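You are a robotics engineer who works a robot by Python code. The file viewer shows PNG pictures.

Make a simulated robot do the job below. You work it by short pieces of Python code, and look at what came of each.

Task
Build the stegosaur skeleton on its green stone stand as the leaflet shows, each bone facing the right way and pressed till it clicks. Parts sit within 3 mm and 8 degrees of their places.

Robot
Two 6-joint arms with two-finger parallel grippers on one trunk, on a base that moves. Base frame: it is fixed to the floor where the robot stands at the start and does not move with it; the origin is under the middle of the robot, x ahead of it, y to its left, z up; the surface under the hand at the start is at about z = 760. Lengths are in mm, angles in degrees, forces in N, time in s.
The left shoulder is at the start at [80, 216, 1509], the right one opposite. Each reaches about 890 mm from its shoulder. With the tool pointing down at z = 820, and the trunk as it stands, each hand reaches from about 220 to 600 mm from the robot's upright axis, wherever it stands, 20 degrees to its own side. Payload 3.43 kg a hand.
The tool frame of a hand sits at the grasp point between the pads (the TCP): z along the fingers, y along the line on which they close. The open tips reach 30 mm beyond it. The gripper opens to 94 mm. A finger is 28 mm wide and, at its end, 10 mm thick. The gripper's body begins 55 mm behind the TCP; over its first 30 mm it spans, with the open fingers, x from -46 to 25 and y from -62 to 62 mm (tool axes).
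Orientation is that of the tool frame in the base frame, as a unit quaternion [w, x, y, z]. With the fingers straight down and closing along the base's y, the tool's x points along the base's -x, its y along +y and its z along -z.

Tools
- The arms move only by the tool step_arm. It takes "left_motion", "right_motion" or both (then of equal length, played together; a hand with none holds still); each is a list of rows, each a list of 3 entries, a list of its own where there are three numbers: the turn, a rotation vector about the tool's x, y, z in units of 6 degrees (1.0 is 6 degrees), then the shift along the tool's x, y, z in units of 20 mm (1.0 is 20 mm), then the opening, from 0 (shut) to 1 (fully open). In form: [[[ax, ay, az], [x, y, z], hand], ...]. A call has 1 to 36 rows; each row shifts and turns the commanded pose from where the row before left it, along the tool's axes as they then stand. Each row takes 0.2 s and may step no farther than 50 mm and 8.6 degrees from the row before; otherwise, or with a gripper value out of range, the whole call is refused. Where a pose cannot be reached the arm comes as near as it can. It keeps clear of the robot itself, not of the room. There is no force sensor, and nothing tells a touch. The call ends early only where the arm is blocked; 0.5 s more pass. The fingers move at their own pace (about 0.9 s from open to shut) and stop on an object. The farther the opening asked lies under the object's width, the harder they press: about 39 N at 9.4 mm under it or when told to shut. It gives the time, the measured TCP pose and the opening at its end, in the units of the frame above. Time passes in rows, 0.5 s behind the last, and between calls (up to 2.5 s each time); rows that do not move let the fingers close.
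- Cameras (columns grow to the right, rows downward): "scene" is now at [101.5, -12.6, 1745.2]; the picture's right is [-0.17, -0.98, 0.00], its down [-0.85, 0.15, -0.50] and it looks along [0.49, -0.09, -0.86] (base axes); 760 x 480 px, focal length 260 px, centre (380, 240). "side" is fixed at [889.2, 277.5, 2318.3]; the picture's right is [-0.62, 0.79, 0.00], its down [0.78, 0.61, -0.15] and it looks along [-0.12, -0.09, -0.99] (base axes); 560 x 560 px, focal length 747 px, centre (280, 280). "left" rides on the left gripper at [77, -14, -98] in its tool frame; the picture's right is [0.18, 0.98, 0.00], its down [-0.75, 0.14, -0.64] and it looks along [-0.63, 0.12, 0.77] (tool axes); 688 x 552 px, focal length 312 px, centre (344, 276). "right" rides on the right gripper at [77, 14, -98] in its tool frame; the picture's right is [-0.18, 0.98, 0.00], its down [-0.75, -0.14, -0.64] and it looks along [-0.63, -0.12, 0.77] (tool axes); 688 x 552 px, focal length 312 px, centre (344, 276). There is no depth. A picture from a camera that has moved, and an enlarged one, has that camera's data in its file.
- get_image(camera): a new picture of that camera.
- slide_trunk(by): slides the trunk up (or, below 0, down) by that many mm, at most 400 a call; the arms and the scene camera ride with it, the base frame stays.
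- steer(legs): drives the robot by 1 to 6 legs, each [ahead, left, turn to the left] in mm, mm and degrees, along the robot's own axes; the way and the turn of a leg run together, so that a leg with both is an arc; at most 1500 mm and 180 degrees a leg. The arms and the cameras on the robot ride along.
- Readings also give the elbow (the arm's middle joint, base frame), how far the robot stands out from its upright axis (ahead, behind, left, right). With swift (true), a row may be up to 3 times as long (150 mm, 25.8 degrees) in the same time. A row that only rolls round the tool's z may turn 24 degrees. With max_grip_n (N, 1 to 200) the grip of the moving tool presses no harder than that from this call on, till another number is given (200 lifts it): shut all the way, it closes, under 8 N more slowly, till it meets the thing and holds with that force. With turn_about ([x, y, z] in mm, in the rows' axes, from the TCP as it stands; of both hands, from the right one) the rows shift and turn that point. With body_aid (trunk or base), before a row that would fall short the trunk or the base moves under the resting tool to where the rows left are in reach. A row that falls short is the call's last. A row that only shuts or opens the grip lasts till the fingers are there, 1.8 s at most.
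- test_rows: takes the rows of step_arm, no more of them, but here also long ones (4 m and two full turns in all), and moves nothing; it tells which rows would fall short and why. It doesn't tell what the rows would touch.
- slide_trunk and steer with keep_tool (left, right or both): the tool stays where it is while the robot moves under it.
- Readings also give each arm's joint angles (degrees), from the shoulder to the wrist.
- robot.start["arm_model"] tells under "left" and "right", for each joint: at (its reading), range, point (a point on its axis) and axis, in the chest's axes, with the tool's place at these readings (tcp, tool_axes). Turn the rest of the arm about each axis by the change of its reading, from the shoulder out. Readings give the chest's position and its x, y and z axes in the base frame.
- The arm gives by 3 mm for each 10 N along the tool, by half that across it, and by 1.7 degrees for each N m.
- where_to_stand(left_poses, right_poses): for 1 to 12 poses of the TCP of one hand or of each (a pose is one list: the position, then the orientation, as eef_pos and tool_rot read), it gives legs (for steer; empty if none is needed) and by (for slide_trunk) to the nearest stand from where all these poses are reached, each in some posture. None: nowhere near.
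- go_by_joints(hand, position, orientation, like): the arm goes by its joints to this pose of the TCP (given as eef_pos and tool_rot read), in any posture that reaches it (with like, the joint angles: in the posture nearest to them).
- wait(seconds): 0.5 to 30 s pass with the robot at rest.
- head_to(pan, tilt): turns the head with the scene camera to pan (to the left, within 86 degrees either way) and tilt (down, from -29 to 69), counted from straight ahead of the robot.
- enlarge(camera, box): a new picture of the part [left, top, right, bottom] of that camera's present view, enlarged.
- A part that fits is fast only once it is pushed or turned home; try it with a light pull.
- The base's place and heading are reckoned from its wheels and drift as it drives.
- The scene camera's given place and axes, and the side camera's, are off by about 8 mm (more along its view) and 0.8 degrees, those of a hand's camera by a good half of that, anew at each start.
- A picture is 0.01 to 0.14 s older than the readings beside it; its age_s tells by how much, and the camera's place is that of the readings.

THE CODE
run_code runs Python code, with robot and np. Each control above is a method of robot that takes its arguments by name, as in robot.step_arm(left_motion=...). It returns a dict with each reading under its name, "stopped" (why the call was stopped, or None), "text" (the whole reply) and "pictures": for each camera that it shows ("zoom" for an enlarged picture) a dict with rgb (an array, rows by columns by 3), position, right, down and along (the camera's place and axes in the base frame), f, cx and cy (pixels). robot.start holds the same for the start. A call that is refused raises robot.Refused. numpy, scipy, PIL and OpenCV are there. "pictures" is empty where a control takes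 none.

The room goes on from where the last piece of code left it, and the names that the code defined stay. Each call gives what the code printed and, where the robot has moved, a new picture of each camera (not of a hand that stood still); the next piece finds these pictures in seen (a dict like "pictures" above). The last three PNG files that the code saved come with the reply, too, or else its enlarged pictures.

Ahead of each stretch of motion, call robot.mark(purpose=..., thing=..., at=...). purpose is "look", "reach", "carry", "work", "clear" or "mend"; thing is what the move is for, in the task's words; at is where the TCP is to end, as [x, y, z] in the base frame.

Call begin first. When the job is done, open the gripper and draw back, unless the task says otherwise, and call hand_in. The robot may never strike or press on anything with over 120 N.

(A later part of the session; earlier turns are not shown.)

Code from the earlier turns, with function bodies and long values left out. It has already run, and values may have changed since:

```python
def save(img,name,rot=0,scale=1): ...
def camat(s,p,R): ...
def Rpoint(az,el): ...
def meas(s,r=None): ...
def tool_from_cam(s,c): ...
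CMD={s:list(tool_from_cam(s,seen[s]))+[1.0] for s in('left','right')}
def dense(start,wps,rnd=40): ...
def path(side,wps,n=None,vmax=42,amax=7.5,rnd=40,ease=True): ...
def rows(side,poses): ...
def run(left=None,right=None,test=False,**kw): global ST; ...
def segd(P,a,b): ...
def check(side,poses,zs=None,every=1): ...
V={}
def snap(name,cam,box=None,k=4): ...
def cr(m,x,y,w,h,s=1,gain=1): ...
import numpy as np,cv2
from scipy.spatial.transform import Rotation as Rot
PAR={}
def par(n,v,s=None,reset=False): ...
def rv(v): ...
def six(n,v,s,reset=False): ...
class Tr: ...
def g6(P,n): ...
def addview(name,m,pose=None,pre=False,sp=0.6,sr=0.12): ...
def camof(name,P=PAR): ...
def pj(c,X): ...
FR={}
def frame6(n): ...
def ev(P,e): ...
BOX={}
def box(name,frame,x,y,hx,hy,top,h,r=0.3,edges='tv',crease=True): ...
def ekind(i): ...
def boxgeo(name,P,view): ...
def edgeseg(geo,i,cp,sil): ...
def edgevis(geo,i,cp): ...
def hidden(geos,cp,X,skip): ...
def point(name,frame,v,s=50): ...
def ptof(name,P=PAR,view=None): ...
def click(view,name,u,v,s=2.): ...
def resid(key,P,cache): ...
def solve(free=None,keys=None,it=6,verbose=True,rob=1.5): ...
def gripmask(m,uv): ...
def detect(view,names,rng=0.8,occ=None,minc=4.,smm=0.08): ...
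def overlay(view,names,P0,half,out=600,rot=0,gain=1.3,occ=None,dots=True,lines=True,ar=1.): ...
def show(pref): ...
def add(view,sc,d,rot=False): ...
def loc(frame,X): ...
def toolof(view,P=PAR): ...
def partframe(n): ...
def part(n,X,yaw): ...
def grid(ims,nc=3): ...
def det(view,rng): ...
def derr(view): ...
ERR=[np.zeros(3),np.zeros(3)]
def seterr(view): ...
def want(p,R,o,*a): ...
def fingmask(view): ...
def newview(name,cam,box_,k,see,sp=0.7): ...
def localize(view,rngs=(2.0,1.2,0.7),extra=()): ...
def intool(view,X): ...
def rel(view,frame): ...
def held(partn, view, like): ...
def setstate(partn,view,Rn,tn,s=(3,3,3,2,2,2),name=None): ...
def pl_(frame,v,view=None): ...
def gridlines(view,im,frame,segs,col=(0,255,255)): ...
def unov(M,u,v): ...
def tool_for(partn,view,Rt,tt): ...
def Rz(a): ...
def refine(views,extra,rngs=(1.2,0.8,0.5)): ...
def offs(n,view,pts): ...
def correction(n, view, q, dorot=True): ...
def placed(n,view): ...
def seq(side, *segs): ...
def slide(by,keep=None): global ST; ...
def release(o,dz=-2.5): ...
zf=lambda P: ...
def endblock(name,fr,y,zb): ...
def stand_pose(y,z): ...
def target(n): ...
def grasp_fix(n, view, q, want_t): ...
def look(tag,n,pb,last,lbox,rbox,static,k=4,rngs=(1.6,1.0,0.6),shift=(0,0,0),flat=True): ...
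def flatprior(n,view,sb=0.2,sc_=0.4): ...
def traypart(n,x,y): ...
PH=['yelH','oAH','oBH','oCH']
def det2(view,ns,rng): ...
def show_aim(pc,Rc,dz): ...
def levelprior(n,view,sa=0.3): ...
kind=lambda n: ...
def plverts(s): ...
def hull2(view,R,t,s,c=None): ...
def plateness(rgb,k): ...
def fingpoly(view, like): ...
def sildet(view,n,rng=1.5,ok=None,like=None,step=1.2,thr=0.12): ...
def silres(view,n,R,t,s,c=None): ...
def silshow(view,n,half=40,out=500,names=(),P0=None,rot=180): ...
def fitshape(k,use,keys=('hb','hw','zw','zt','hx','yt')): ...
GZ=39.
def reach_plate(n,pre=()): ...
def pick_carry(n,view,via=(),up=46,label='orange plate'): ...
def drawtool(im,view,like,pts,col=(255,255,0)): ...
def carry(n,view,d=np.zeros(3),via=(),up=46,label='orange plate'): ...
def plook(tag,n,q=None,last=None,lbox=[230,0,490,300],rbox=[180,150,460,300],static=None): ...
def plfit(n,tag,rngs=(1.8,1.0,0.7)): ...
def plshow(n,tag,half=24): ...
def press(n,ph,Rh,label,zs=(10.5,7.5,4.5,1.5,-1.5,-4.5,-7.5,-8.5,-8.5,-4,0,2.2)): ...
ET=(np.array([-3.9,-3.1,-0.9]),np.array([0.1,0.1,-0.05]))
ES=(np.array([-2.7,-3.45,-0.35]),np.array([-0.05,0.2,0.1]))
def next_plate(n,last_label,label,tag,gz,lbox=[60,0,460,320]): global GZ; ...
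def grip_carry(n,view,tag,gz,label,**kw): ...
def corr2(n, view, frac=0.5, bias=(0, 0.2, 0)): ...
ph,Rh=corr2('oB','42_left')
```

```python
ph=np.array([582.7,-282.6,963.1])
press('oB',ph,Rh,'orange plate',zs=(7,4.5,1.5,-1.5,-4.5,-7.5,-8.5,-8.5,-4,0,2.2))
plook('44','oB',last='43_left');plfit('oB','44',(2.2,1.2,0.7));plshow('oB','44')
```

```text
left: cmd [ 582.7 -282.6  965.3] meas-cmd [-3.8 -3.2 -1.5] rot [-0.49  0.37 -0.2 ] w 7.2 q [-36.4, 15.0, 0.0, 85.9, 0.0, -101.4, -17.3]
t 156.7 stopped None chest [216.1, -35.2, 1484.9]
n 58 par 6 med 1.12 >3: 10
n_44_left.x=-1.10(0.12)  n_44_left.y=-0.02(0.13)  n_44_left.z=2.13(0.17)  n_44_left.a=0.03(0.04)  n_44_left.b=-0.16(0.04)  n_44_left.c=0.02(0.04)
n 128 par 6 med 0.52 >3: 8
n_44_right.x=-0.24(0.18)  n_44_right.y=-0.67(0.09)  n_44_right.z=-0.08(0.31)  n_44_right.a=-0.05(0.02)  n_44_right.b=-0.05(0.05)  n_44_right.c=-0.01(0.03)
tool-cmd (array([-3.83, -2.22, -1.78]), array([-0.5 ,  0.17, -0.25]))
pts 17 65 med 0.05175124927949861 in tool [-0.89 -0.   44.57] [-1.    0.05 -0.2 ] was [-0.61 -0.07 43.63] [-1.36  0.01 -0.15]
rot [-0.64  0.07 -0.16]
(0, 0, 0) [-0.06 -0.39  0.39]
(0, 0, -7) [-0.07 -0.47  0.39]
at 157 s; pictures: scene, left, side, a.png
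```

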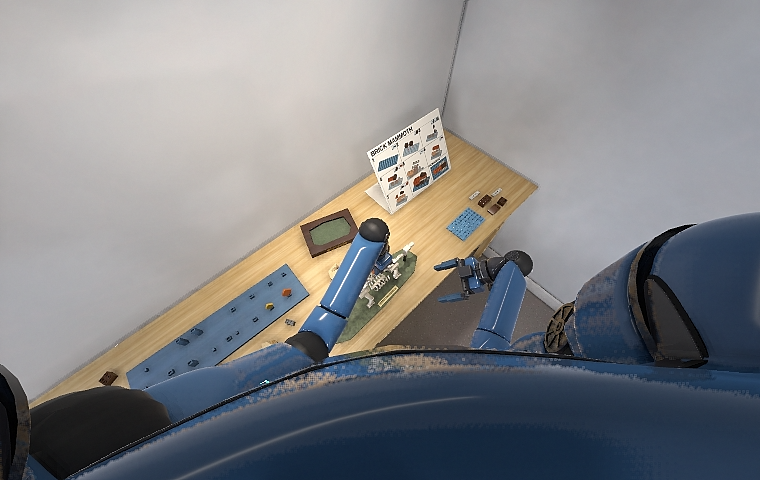

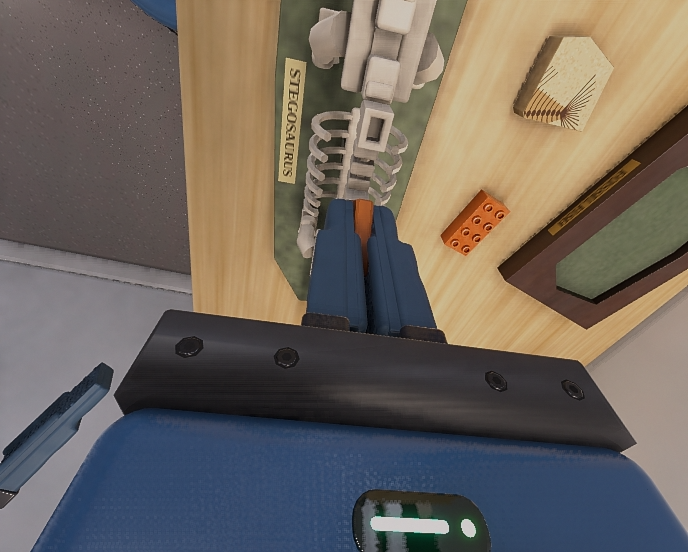

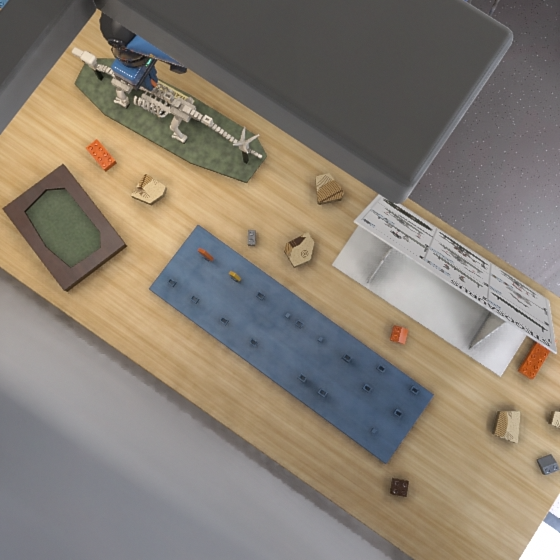

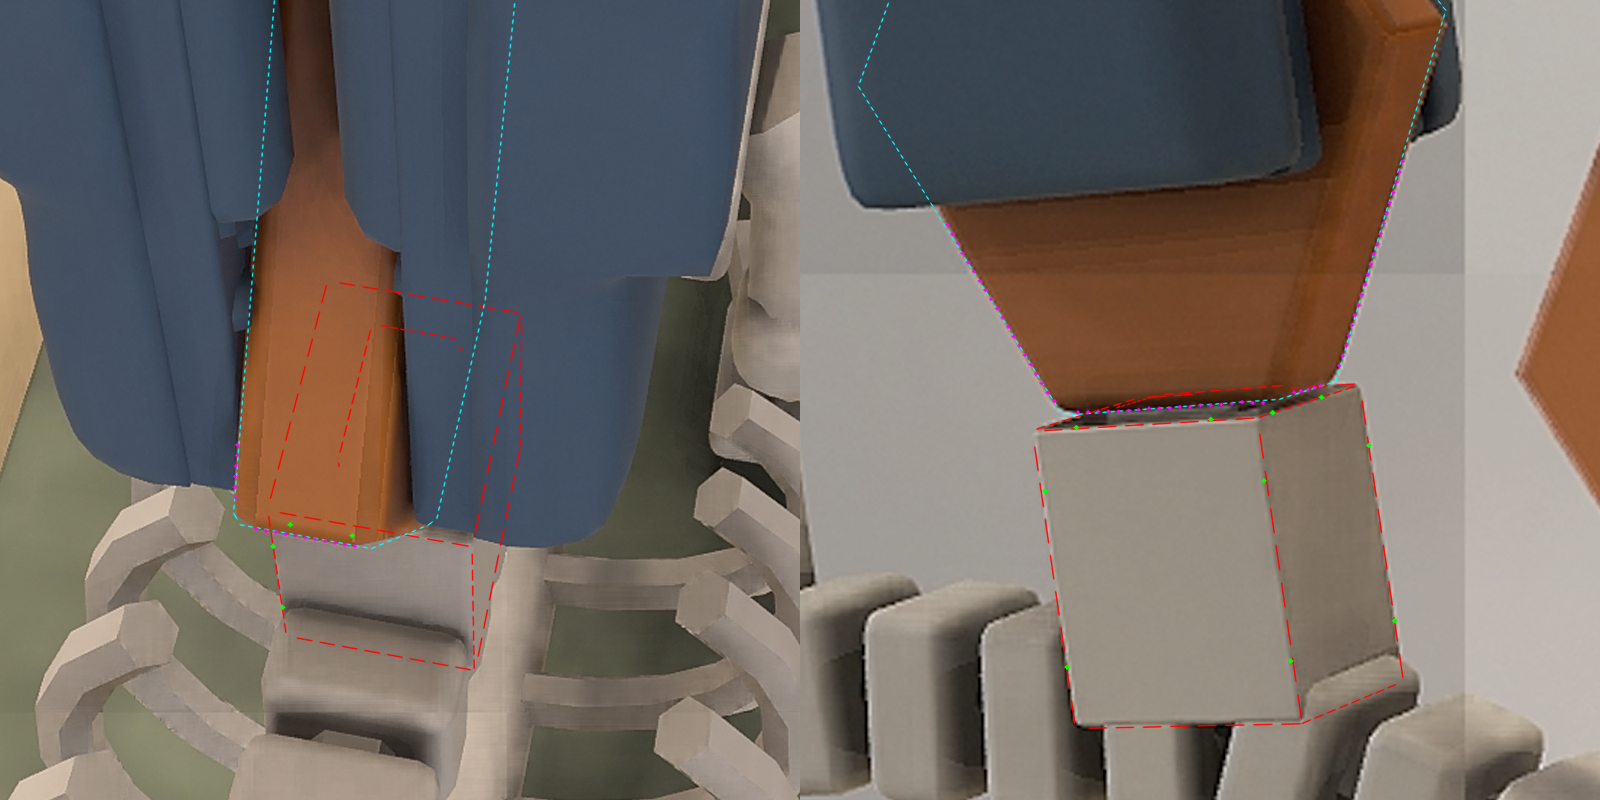

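```python
placed('oB','44_left')
ET=(np.array([-3.8,-3.1,-1.5]),np.array([0.15,0.1,0.05]));ES=(np.array([-3.3,-2.8,-0.6]),np.array([-0.1,0.2,-0.05]))
next_plate('oA','orange plate','orange plate','45',44.8,lbox=[230,0,630,320])
```

```text
left: cmd [ 582.7 -282.6  963.3] meas-cmd [-3.  -1.4  0.6] rot [-0.21 -0.01 -0.13] w 25.9 q [-36.6, 15.2, 0.0, 85.8, -0.3, -101.4, -17.2]
t 157.3 stopped None chest [216.0, -34.5, 1485.4]
min clear 98.4092749000286 q6 -113.19846068422265 err 4.1114205187198336e-13
[[ 0.    0.   14.13]
 [ 0.    0.   42.38]
 [12.17 18.77 65.22]
 [32.7  50.43 50.87]]
left: cmd [765.89  -0.07 829.73] meas-cmd [-3.69 -2.33 -1.63] rot [-0.18  0.42 -0.02] w 26.1 q [10.2, 8.7, 0.0, 70.0, 0.3, -78.8, -69.7]
t 160.6 stopped None chest [216.3, -34.7, 1485.3]
n 30 par 6 med 0.41 >3: 1
n_45_left.x=-0.46(0.22)  n_45_left.y=0.32(0.24)  n_45_left.z=0.31(0.21)  n_45_left.a=-0.02(0.09)  n_45_left.b=0.04(0.08)  n_45_left.c=-0.07(0.03)
(array([-4.75, -1.95, -2.15]), array([-0.19,  0.38, -0.1 ])) (array([-0.95,  1.13, 44.15]), array([ 0.31, -0.31,  0.2 ]))
at 161 s; pictures: scene, left, side, a.png
```

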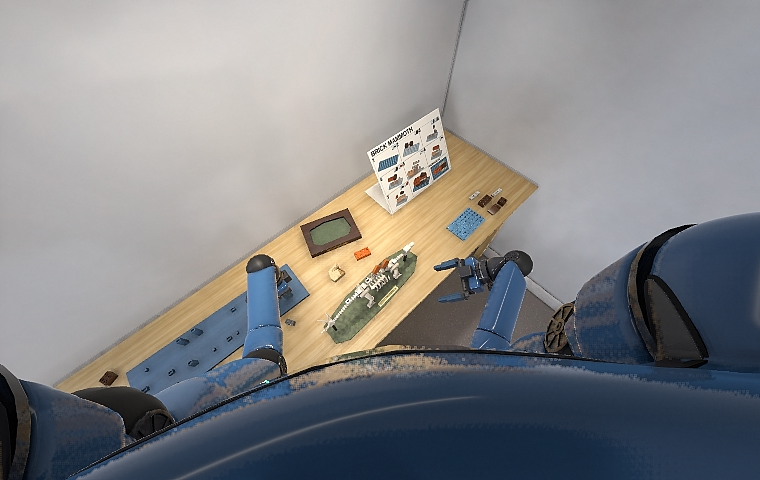

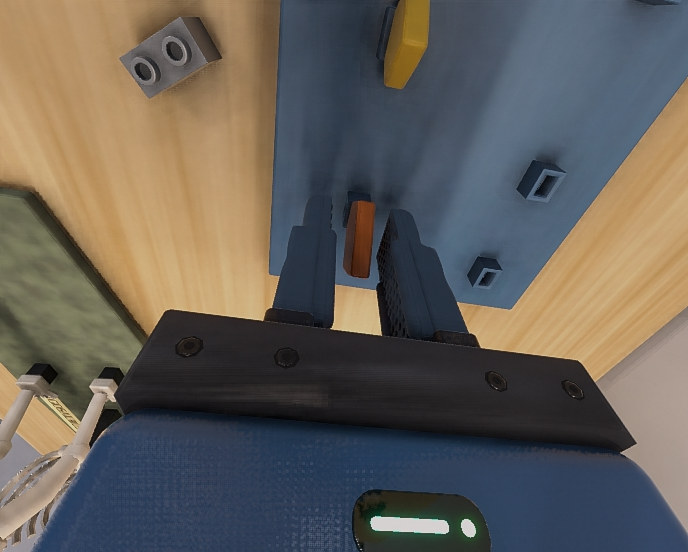

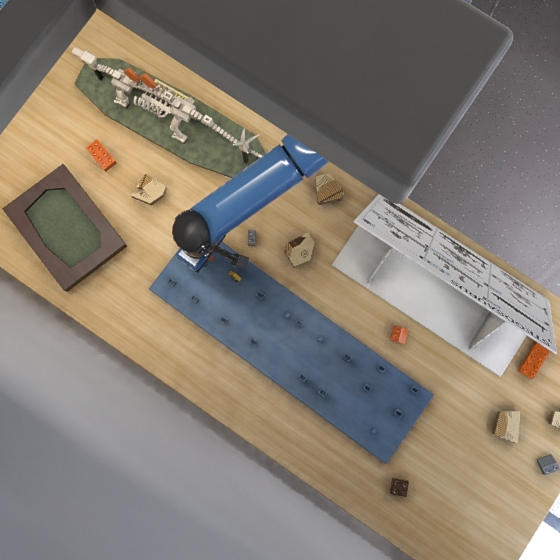

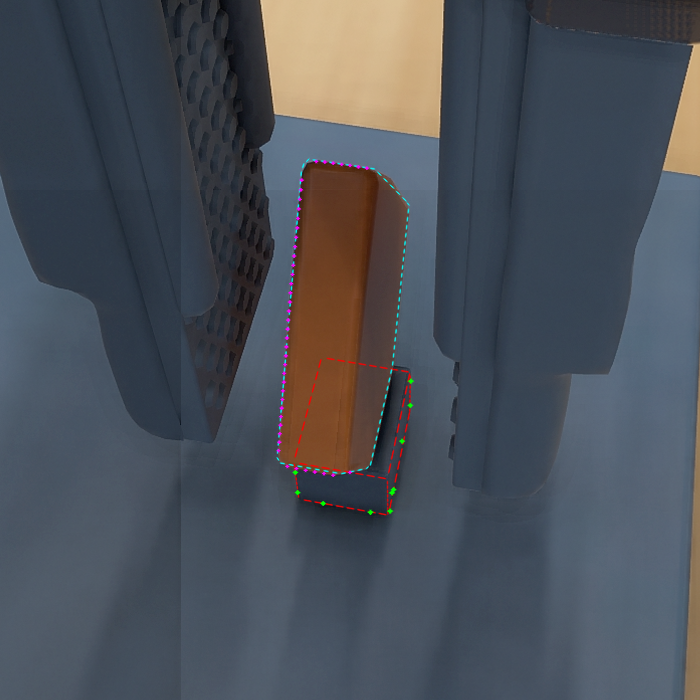

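```python
def grip_carry(n,view,tag,gz,label,wlim=(5.5,8.3),**kw):
    d=grasp_fix(n,view,(0,0,0),(0,-0.1,gz));d[np.abs(d)<0.5]=0;d[0]=0 if abs(d[0])<1.5 else d[0];d[2]=0 if abs(d[2])<1.2 else d[2];print('fix',d)
    Rv,pv=toolof(view);p,R,o=CMD['left'];p1=p+Rv@d*0.65
    robot.mark(purpose='reach',thing=label,at=p1.tolist())
    r=run(([(p1,R,0.2)] if d.any() else [])+[(p1,R,0.)])
    w=r['left_gripper_width'];assert wlim[0]<w<wlim[1],w
    q=carry(n,view,d,label=label,**kw)
    plook(tag,n,q);plfit(n,tag);plshow(n,tag)
    ph,Rh=corr2(n,tag+'_left');print(ph,CMD['left'][0],np.degrees(Rot.from_matrix(Rh@CMD['left'][1].T).as_rotvec()))
    return ph,Rh
ph,Rh=grip_carry('oA','45_left','46',44.5,'orange plate',up=43)
```

```text
fix [0.   1.23 0.  ]
left: cmd [766.69  -0.03 829.72] meas-cmd [-3.29 -2.27 -1.12] rot [-0.1   0.5  -0.02] w 6.8 q [10.2, 8.9, 0.0, 69.7, 0.3, -78.7, -69.6]
t 162.0 stopped None chest [216.1, -34.7, 1485.3]
min clear 98.63959684308193 q6 -109.91723773789207 err 8.814865697189569e-12
left: cmd [ 576.29 -239.44  978.77] meas-cmd [-0.29 -1.26 -2.77] rot [ 0.13  0.34 -0.01] w 6.8 q [-34.2, 8.6, 0.0, 97.0, 0.5, -105.6, -19.6]
t 165.5 stopped None chest [216.2, -34.3, 1485.3]
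n 56 par 6 med 1.35 >3: 12
n_46_left.x=0.49(0.11)  n_46_left.y=-0.05(0.11)  n_46_left.z=-0.42(0.19)  n_46_left.a=0.13(0.02)  n_46_left.b=0.09(0.03)  n_46_left.c=-0.10(0.05)
n 128 par 6 med 0.51 >3: 8
n_46_right.x=0.05(0.20)  n_46_right.y=-0.52(0.09)  n_46_right.z=-0.23(0.32)  n_46_right.a=0.08(0.02)  n_46_right.b=0.04(0.05)  n_46_right.c=0.10(0.03)
tool-cmd (array([-1.91, -1.65, -2.65]), array([ 0.1 ,  0.52, -0.2 ]))
pts 18 64 med 0.09304289551992334 in tool [-0.79 -0.05 44.44] [-1.26  0.02 -0.13] was [-0.95 -0.1  44.15] [ 0.  0. -0.]
rot [-1.34  0.63 -0.47]
(0, 0, 0) [ 1.37  1.28 10.16]
(0, 0, -7) [ 1.3   1.12 10.16]
[ 574.72 -241.58  968.63] [ 576.29 -239.44  978.77] [ 0.72 -0.53  0.47]
at 165 s; pictures: scene, left, side, a.png
```

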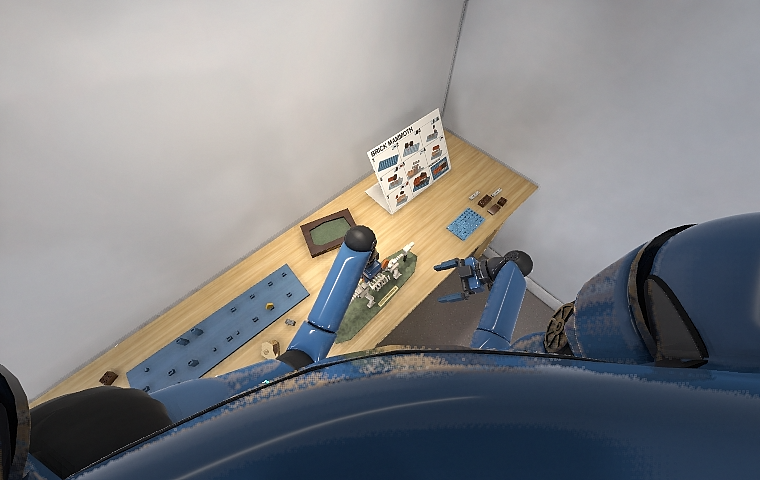

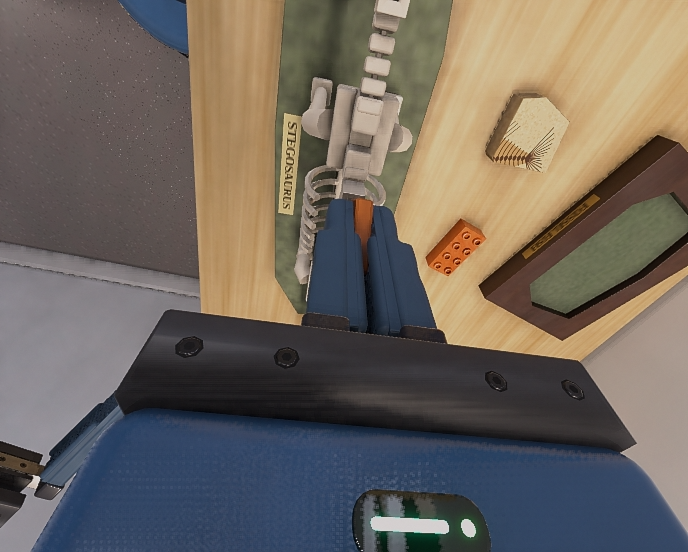

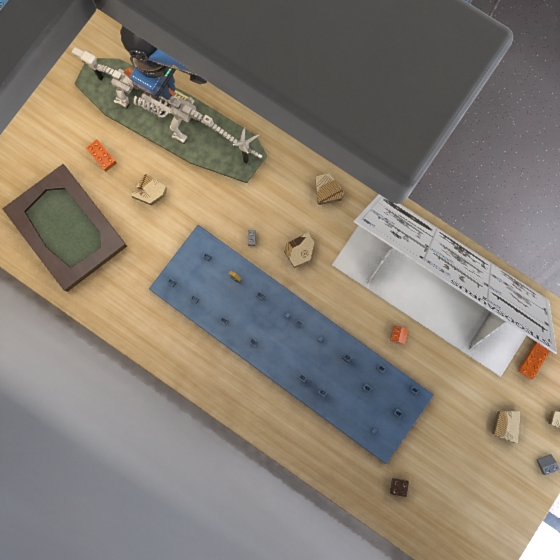

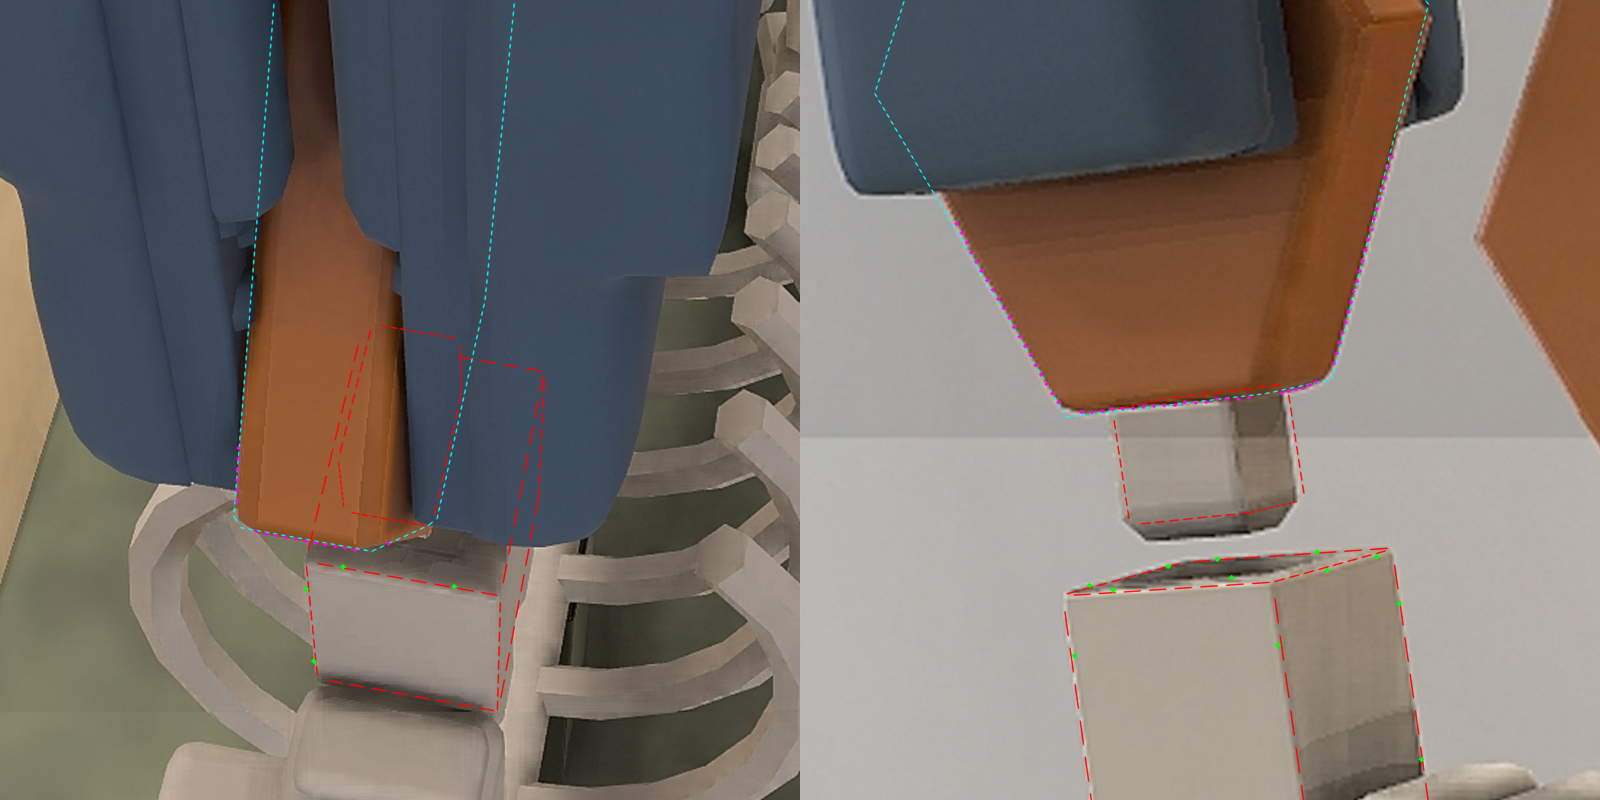

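```python
ph=np.array([575.45,-240.9,967.6]);Rh=rv(np.array([0.7,-0.35,0.35]))@CMD['left'][1]
robot.mark(purpose='carry',thing='orange plate',at=(ph+[0,0,10]).tolist());run([(ph+[0,0,10],Rh,0.)])
plook('47','oA',last='46_left');plfit('oA','47');plshow('oA','47');print(corr2('oA','47_left',bias=(0,0.35,0))[0])
```

```text
left: cmd [ 575.45 -240.9   977.6 ] meas-cmd [-2.45 -0.6  -1.1 ] rot [-0.04  0.08  0.13] w 6.8 q [-34.9, 8.8, 0.0, 96.6, -0.3, -105.8, -18.7]
t 166.1 stopped None chest [216.0, -34.7, 1485.3]
n 60 par 6 med 1.96 >3: 18
n_47_left.x=0.76(0.12)  n_47_left.y=-0.47(0.11)  n_47_left.z=1.14(0.19)  n_47_left.a=0.00(0.03)  n_47_left.b=0.12(0.03)  n_47_left.c=-0.04(0.04)
n 130 par 6 med 0.55 >3: 9
n_47_right.x=0.03(0.19)  n_47_right.y=-0.58(0.09)  n_47_right.z=-0.33(0.30)  n_47_right.a=0.09(0.02)  n_47_right.b=0.04(0.05)  n_47_right.c=0.10(0.03)
tool-cmd (array([-2.6 , -1.16, -2.03]), array([0.02, 0.41, 0.08]))
pts 17 63 med 0.05756692623338326 in tool [-0.69 -0.06 44.48] [-1.06  0.02 -0.13] was [-0.79 -0.05 44.44] [-1.26  0.02 -0.13]
rot [-0.58  0.07  0.15]
(0, 0, 0) [0.13 1.07 9.55]
(0, 0, -7) [0.12 1.   9.55]
[ 575.46 -242.26  968.06]
at 166 s; pictures: scene, side, a.png
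```

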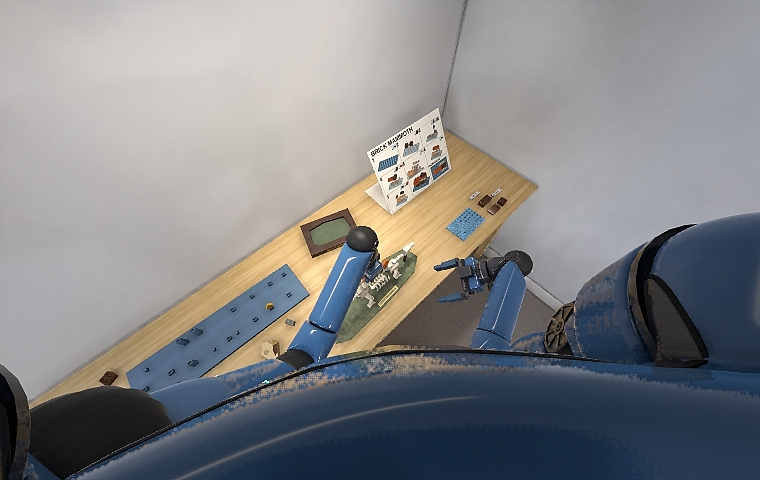

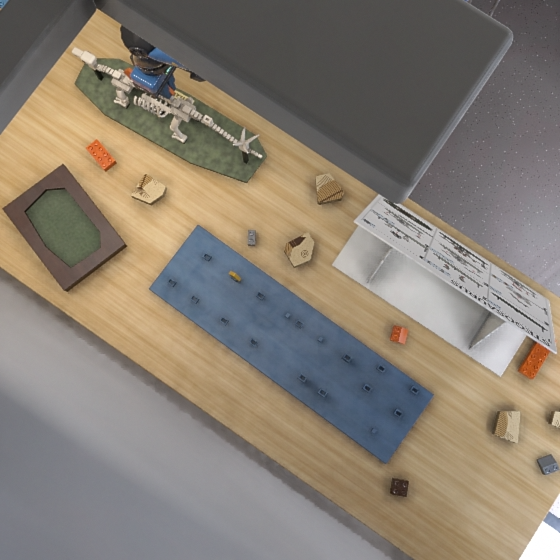

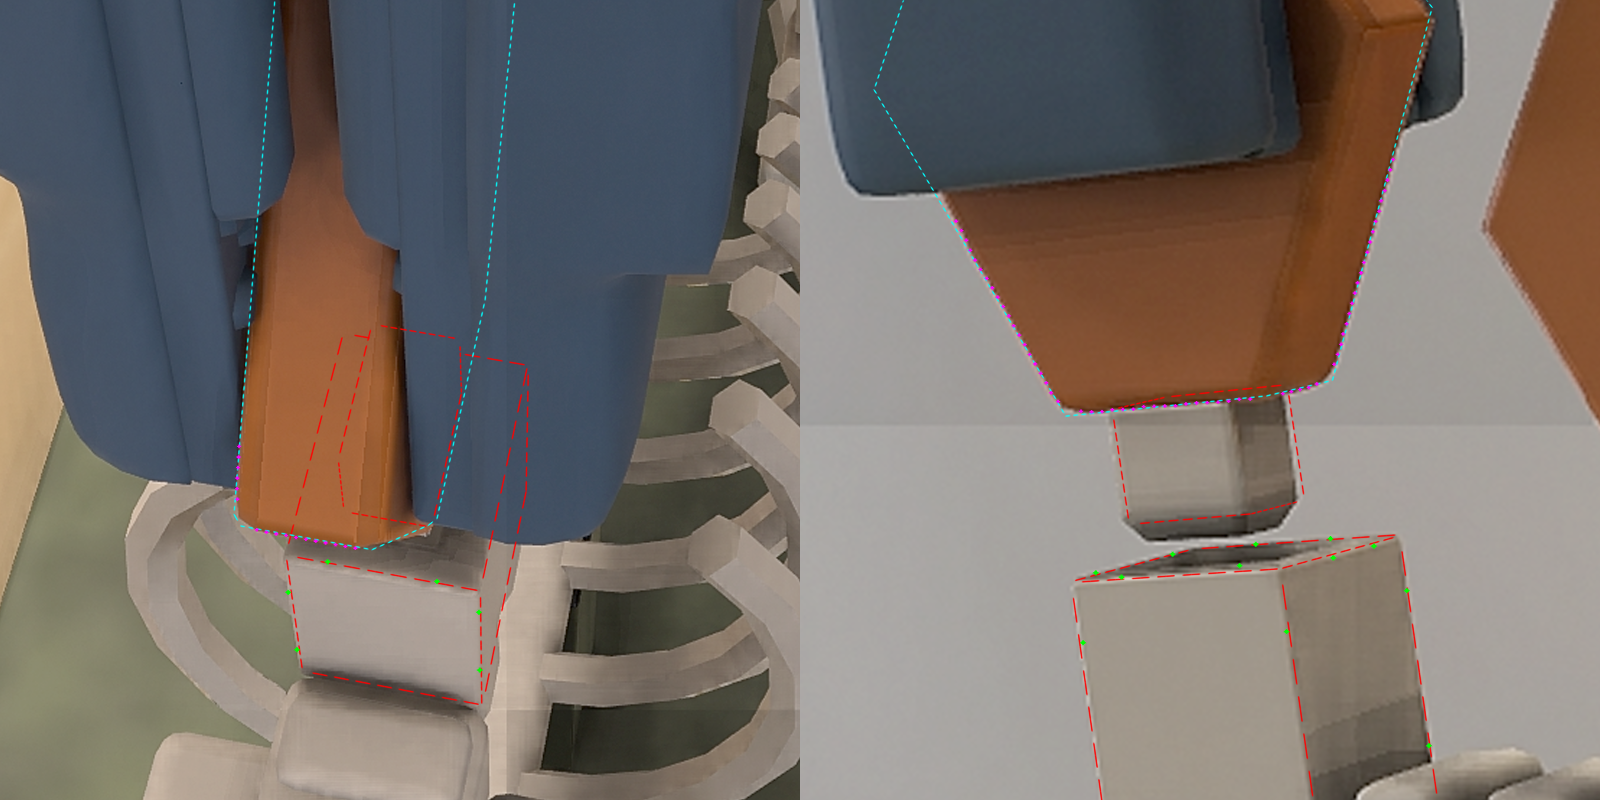

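```python
ph=np.array([575.45,-242.2,967.8])
press('oA',ph,Rh,'orange plate',zs=(9.4,7.5,4.5,1.5,-1.5,-4.5,-7.5,-8.5,-8.5,-4,0,2.2))
plook('48','oA',last='47_left');plfit('oA','48',(2.2,1.2,0.7));plshow('oA','48')
```

```text
left: cmd [ 575.45 -242.2   970.  ] meas-cmd [-3.25 -0.9  -3.9 ] rot [-0.3   0.3   0.13] w 6.8 q [-34.9, 8.6, 0.0, 95.2, -0.2, -104.0, -18.6]
t 168.6 stopped None chest [216.8, -34.5, 1485.0]
n 58 par 6 med 0.86 >3: 15
n_48_left.x=-0.55(0.10)  n_48_left.y=0.13(0.09)  n_48_left.z=0.69(0.17)  n_48_left.a=0.06(0.02)  n_48_left.b=-0.06(0.04)  n_48_left.c=-0.14(0.04)
n 126 par 6 med 0.55 >3: 8
n_48_right.x=-0.22(0.19)  n_48_right.y=-0.48(0.09)  n_48_right.z=-0.24(0.31)  n_48_right.a=0.07(0.02)  n_48_right.b=0.03(0.05)  n_48_right.c=0.08(0.03)
tool-cmd (array([-2.77, -0.99, -3.68]), array([-0.2 ,  0.16,  0.01]))
pts 18 63 med 0.0955859741910913 in tool [-0.96 -0.03 44.41] [-1.55  0.04 -0.1 ] was [-0.69 -0.06 44.48] [-1.06  0.02 -0.13]
rot [-1.33 -0.13  0.11]
(0, 0, 0) [-0.   -0.49  0.37]
(0, 0, -7) [ 0.02 -0.66  0.37]
at 169 s; pictures: scene, left, side, a.png
```

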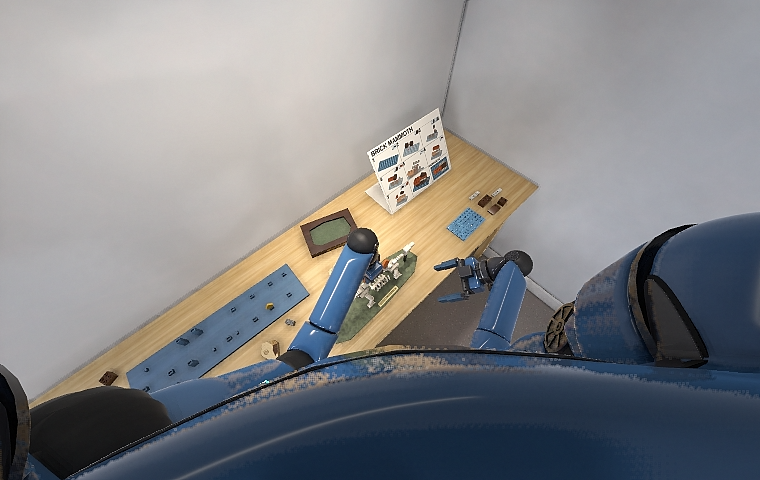

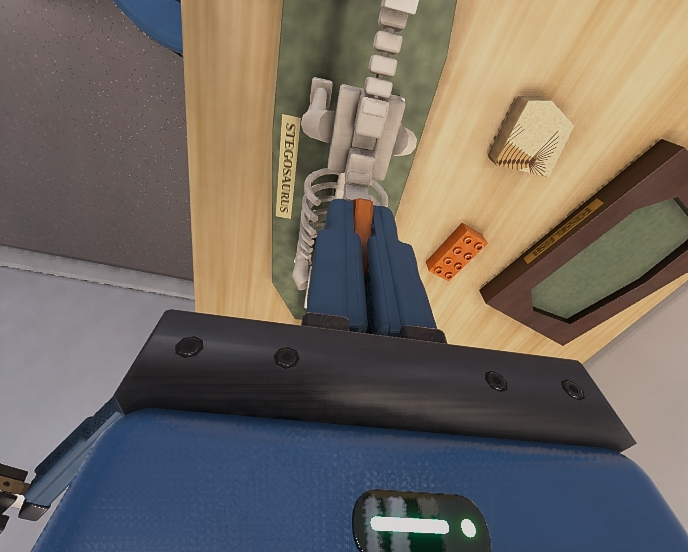

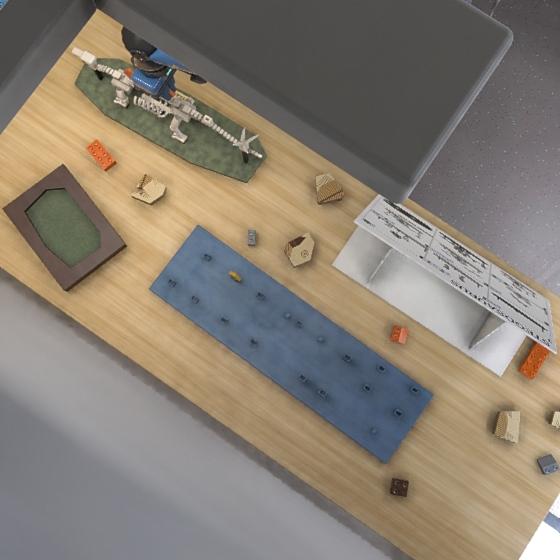

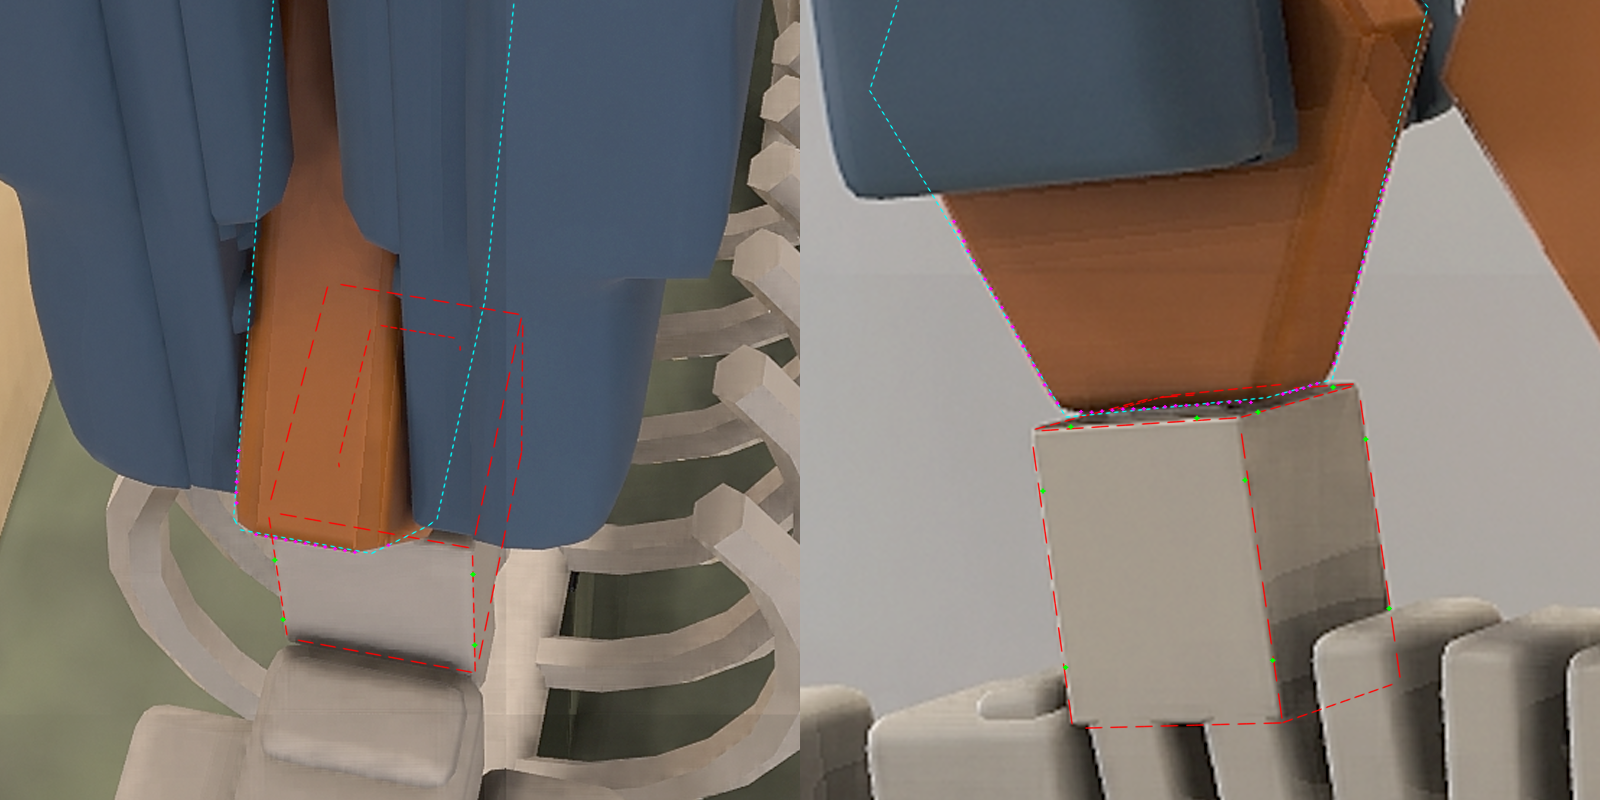

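```python
placed('oA','48_left')
ET=(np.array([-4.2,-2.6,-1.6]),np.array([0.0,0.2,0.0]));ES=(np.array([-3.0,-2.0,-1.4]),np.array([-0.05,0.25,-0.05]))
ys=FR['stand'](PAR,None)[0][:,1]
GZ=39.;p,R,_=CMD['left'];sv=CMD['left']
CMD['left']=[p+[0,0,-2],R,0.28];ERR[:]=ET
ps=reach_plate('yel',pre=[(p+ys*36+[0,0,44],R,0.28,20)]);CMD['left']=sv
c=check('left',ps,zs=1486);print(c);print((np.array([x[0] for x in ps[:5]])-p)@FR['stand'](PAR,None)[0])
assert c[:,-1].min()>30 and c[:,6].min()>-115
robot.mark(purpose='clear',thing='orange plate',at=(p+[0,0,-2]).tolist());run(release(0.28,-2.0))
robot.mark(purpose='reach',thing='yellow plate',at=ps[-1][0].tolist());run(ps);ERR[:]=ES
v='49_left';newview(v,'left',[230,0,630,320],4,PH+['skullH','spkH']);localize(v)
print(derr(v),rel(v,'yel'));sildet(v,'yel',1.5);save(silshow(v,'yel',42,700,names=['yelH']),'a.png')
```

```text
[[ 574.21 -233.75  978.91  -34.53    7.56   98.48 -106.32  -19.21    0.    182.09]
 [ 571.81 -216.76 1000.67  -33.68    5.76  104.71 -110.74  -20.11    0.    176.54]
 [ 585.64 -184.06 1005.03  -29.27    2.7   109.21 -112.11  -24.98    0.    166.66]
 [ 606.9  -153.04  992.67  -23.56    0.23  109.76 -110.11  -31.3     0.    160.64]
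 [ 628.15 -122.01  980.3   -17.47   -1.61  109.53 -107.96  -37.99    0.    157.63]
 [ 649.4   -90.98  967.94  -11.12   -2.76  108.52 -105.72  -44.94    0.    148.64]
 [ 670.65  -59.95  955.57   -4.66   -3.18  106.73 -103.45  -52.01    0.    136.85]
 [ 691.9   -28.92  943.2     1.77   -2.85  104.16 -101.16  -59.04    0.    123.02]
 [ 713.15    2.1   930.84    7.99   -1.81  100.82  -98.83  -65.87    0.    108.81]
 [ 734.4    33.13  918.47   13.88   -0.06   96.7   -96.43  -72.37    0.     94.33]
 [ 754.3    62.19  901.28   19.03    2.21   91.03  -93.03  -78.35    0.     79.81]
 [ 762.57   74.26  865.62   21.04    3.97   82.53  -86.28  -80.36    0.     69.62]
 [ 762.61   74.31  837.91   21.05    5.02   76.15  -80.96  -80.36    0.     66.02]
 [ 762.61   74.31  824.06   21.05    5.74   72.68  -78.2   -80.36    0.     64.5 ]]
[[  0.     8.54   8.91]
 [  0.1   25.71  30.66]
 [ 18.53  56.05  35.02]
 [ 44.06  83.66  22.64]
 [ 69.59 111.27  10.26]]
left: cmd [ 575.45 -242.2   968.  ] meas-cmd [-1.55 -2.2   1.7 ] rot [-0.39  0.38  0.13] w 26.1 q [-34.9, 8.7, 0.0, 95.3, -0.1, -104.1, -18.6]
t 169.4 stopped None chest [215.2, -35.3, 1486.3]
left: cmd [762.61  74.31 824.06] meas-cmd [-3.91 -2.91 -1.36] rot [-0.09  0.44  0.17] w 26.1 q [20.7, 5.8, 0.0, 72.5, 0.1, -78.5, -79.9]
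t 172.6 stopped None chest [215.7, -34.9, 1486.2]
n 26 par 6 med 0.3 >3: 2
n_49_left.x=-0.36(0.21)  n_49_left.y=-1.23(0.23)  n_49_left.z=-0.09(0.22)  n_49_left.a=-0.12(0.09)  n_49_left.b=0.01(0.08)  n_49_left.c=-0.05(0.03)
(array([-3.83, -2.72, -2.09]), array([-0.24,  0.39,  0.13])) (array([ 0.3 , -0.23, 38.51]), array([ 0.24, -0.2 , -0.05]))
at 173 s; pictures: scene, left, side, a.png
```

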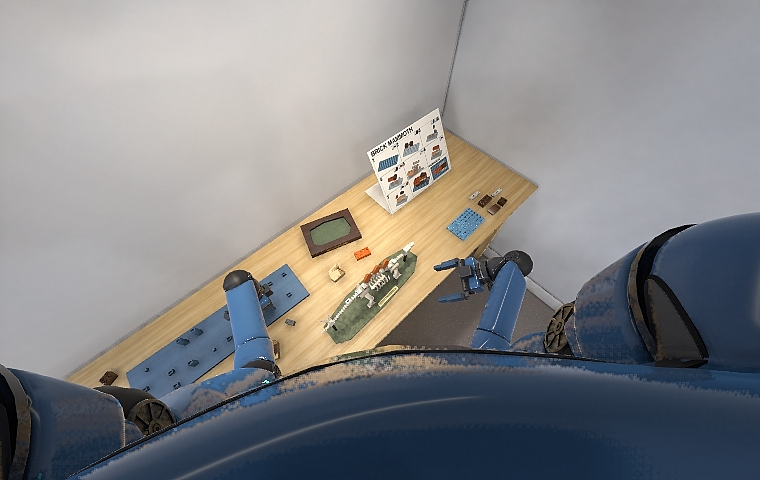

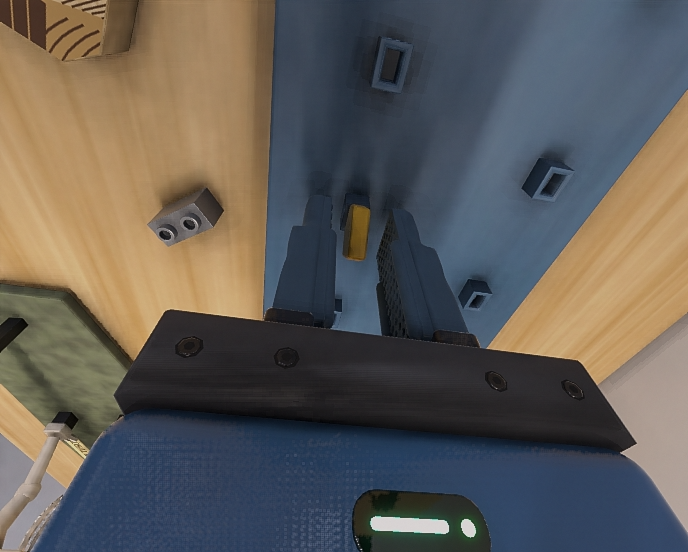

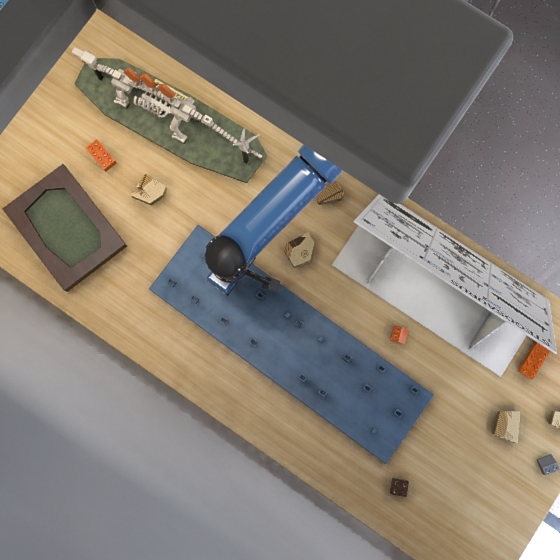

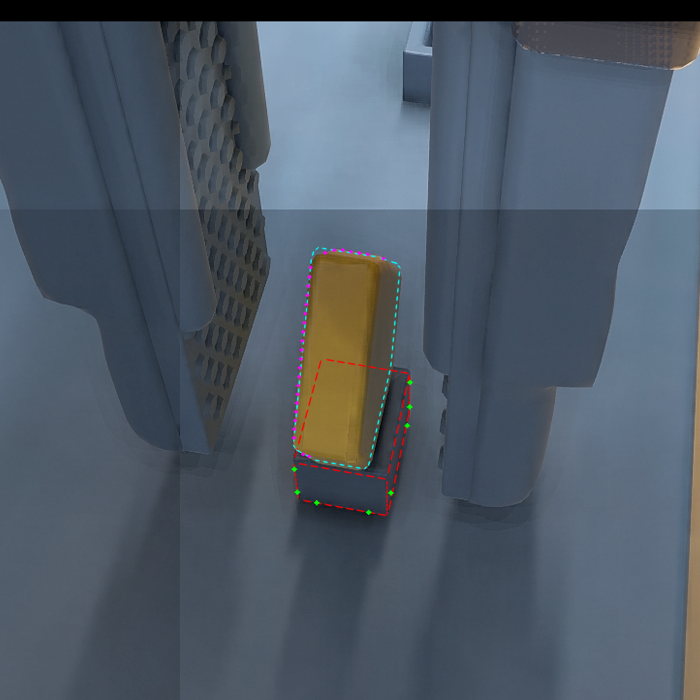

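```python
ph,Rh=grip_carry('yel','49_left','50',38.5,'yellow plate',up=50)
```

```text
fix [0. 0. 0.]
left: cmd [762.61  74.31 824.06] meas-cmd [-2.91 -2.21 -1.86] rot [-0.09  0.44  0.17] w 7.0 q [20.7, 5.9, 0.0, 72.3, 0.1, -78.4, -79.9]
t 173.3 stopped None chest [215.7, -34.9, 1486.2]
min clear 64.93473644112797 q6 -110.52129771881285 err 8.221414742511982e-12
left: cmd [ 562.94 -152.2   963.9 ] meas-cmd [-0.44 -1.   -1.6 ] rot [-0.06  0.32  0.15] w 7.0 q [-29.1, -4.7, 0.0, 109.6, 0.2, -104.9, -24.4]
t 176.7 stopped None chest [215.9, -33.7, 1485.3]
n 24 par 6 med 0.43 >3: 1
n_50_left.x=0.59(0.14)  n_50_left.y=1.13(0.12)  n_50_left.z=0.99(0.23)  n_50_left.a=-0.23(0.04)  n_50_left.b=0.03(0.04)  n_50_left.c=-0.08(0.07)
n 124 par 6 med 0.55 >3: 12
n_50_right.x=0.07(0.23)  n_50_right.y=-0.62(0.09)  n_50_right.z=-0.41(0.32)  n_50_right.a=0.10(0.02)  n_50_right.b=0.03(0.05)  n_50_right.c=0.11(0.03)
tool-cmd (array([-1.66, -0.17, -1.35]), array([-0.26,  0.2 ,  0.  ]))
pts 22 43 med 0.13719918960063976 in tool [-0.51  0.47 39.04] [ 0.74 -0.02  0.85] was [ 0.3  -0.1  38.51] [-0. -0. -0.]
rot [0.29 0.16 0.95]
(0, 0, 0) [ 2.17  0.66 12.02]
(0, 0, -7) [ 2.15  0.7  12.02]
[ 560.71 -152.62  951.86] [ 562.94 -152.2   963.9 ] [-0.95 -0.31 -0.95]
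at 177 s; pictures: scene, left, side, a.png
```

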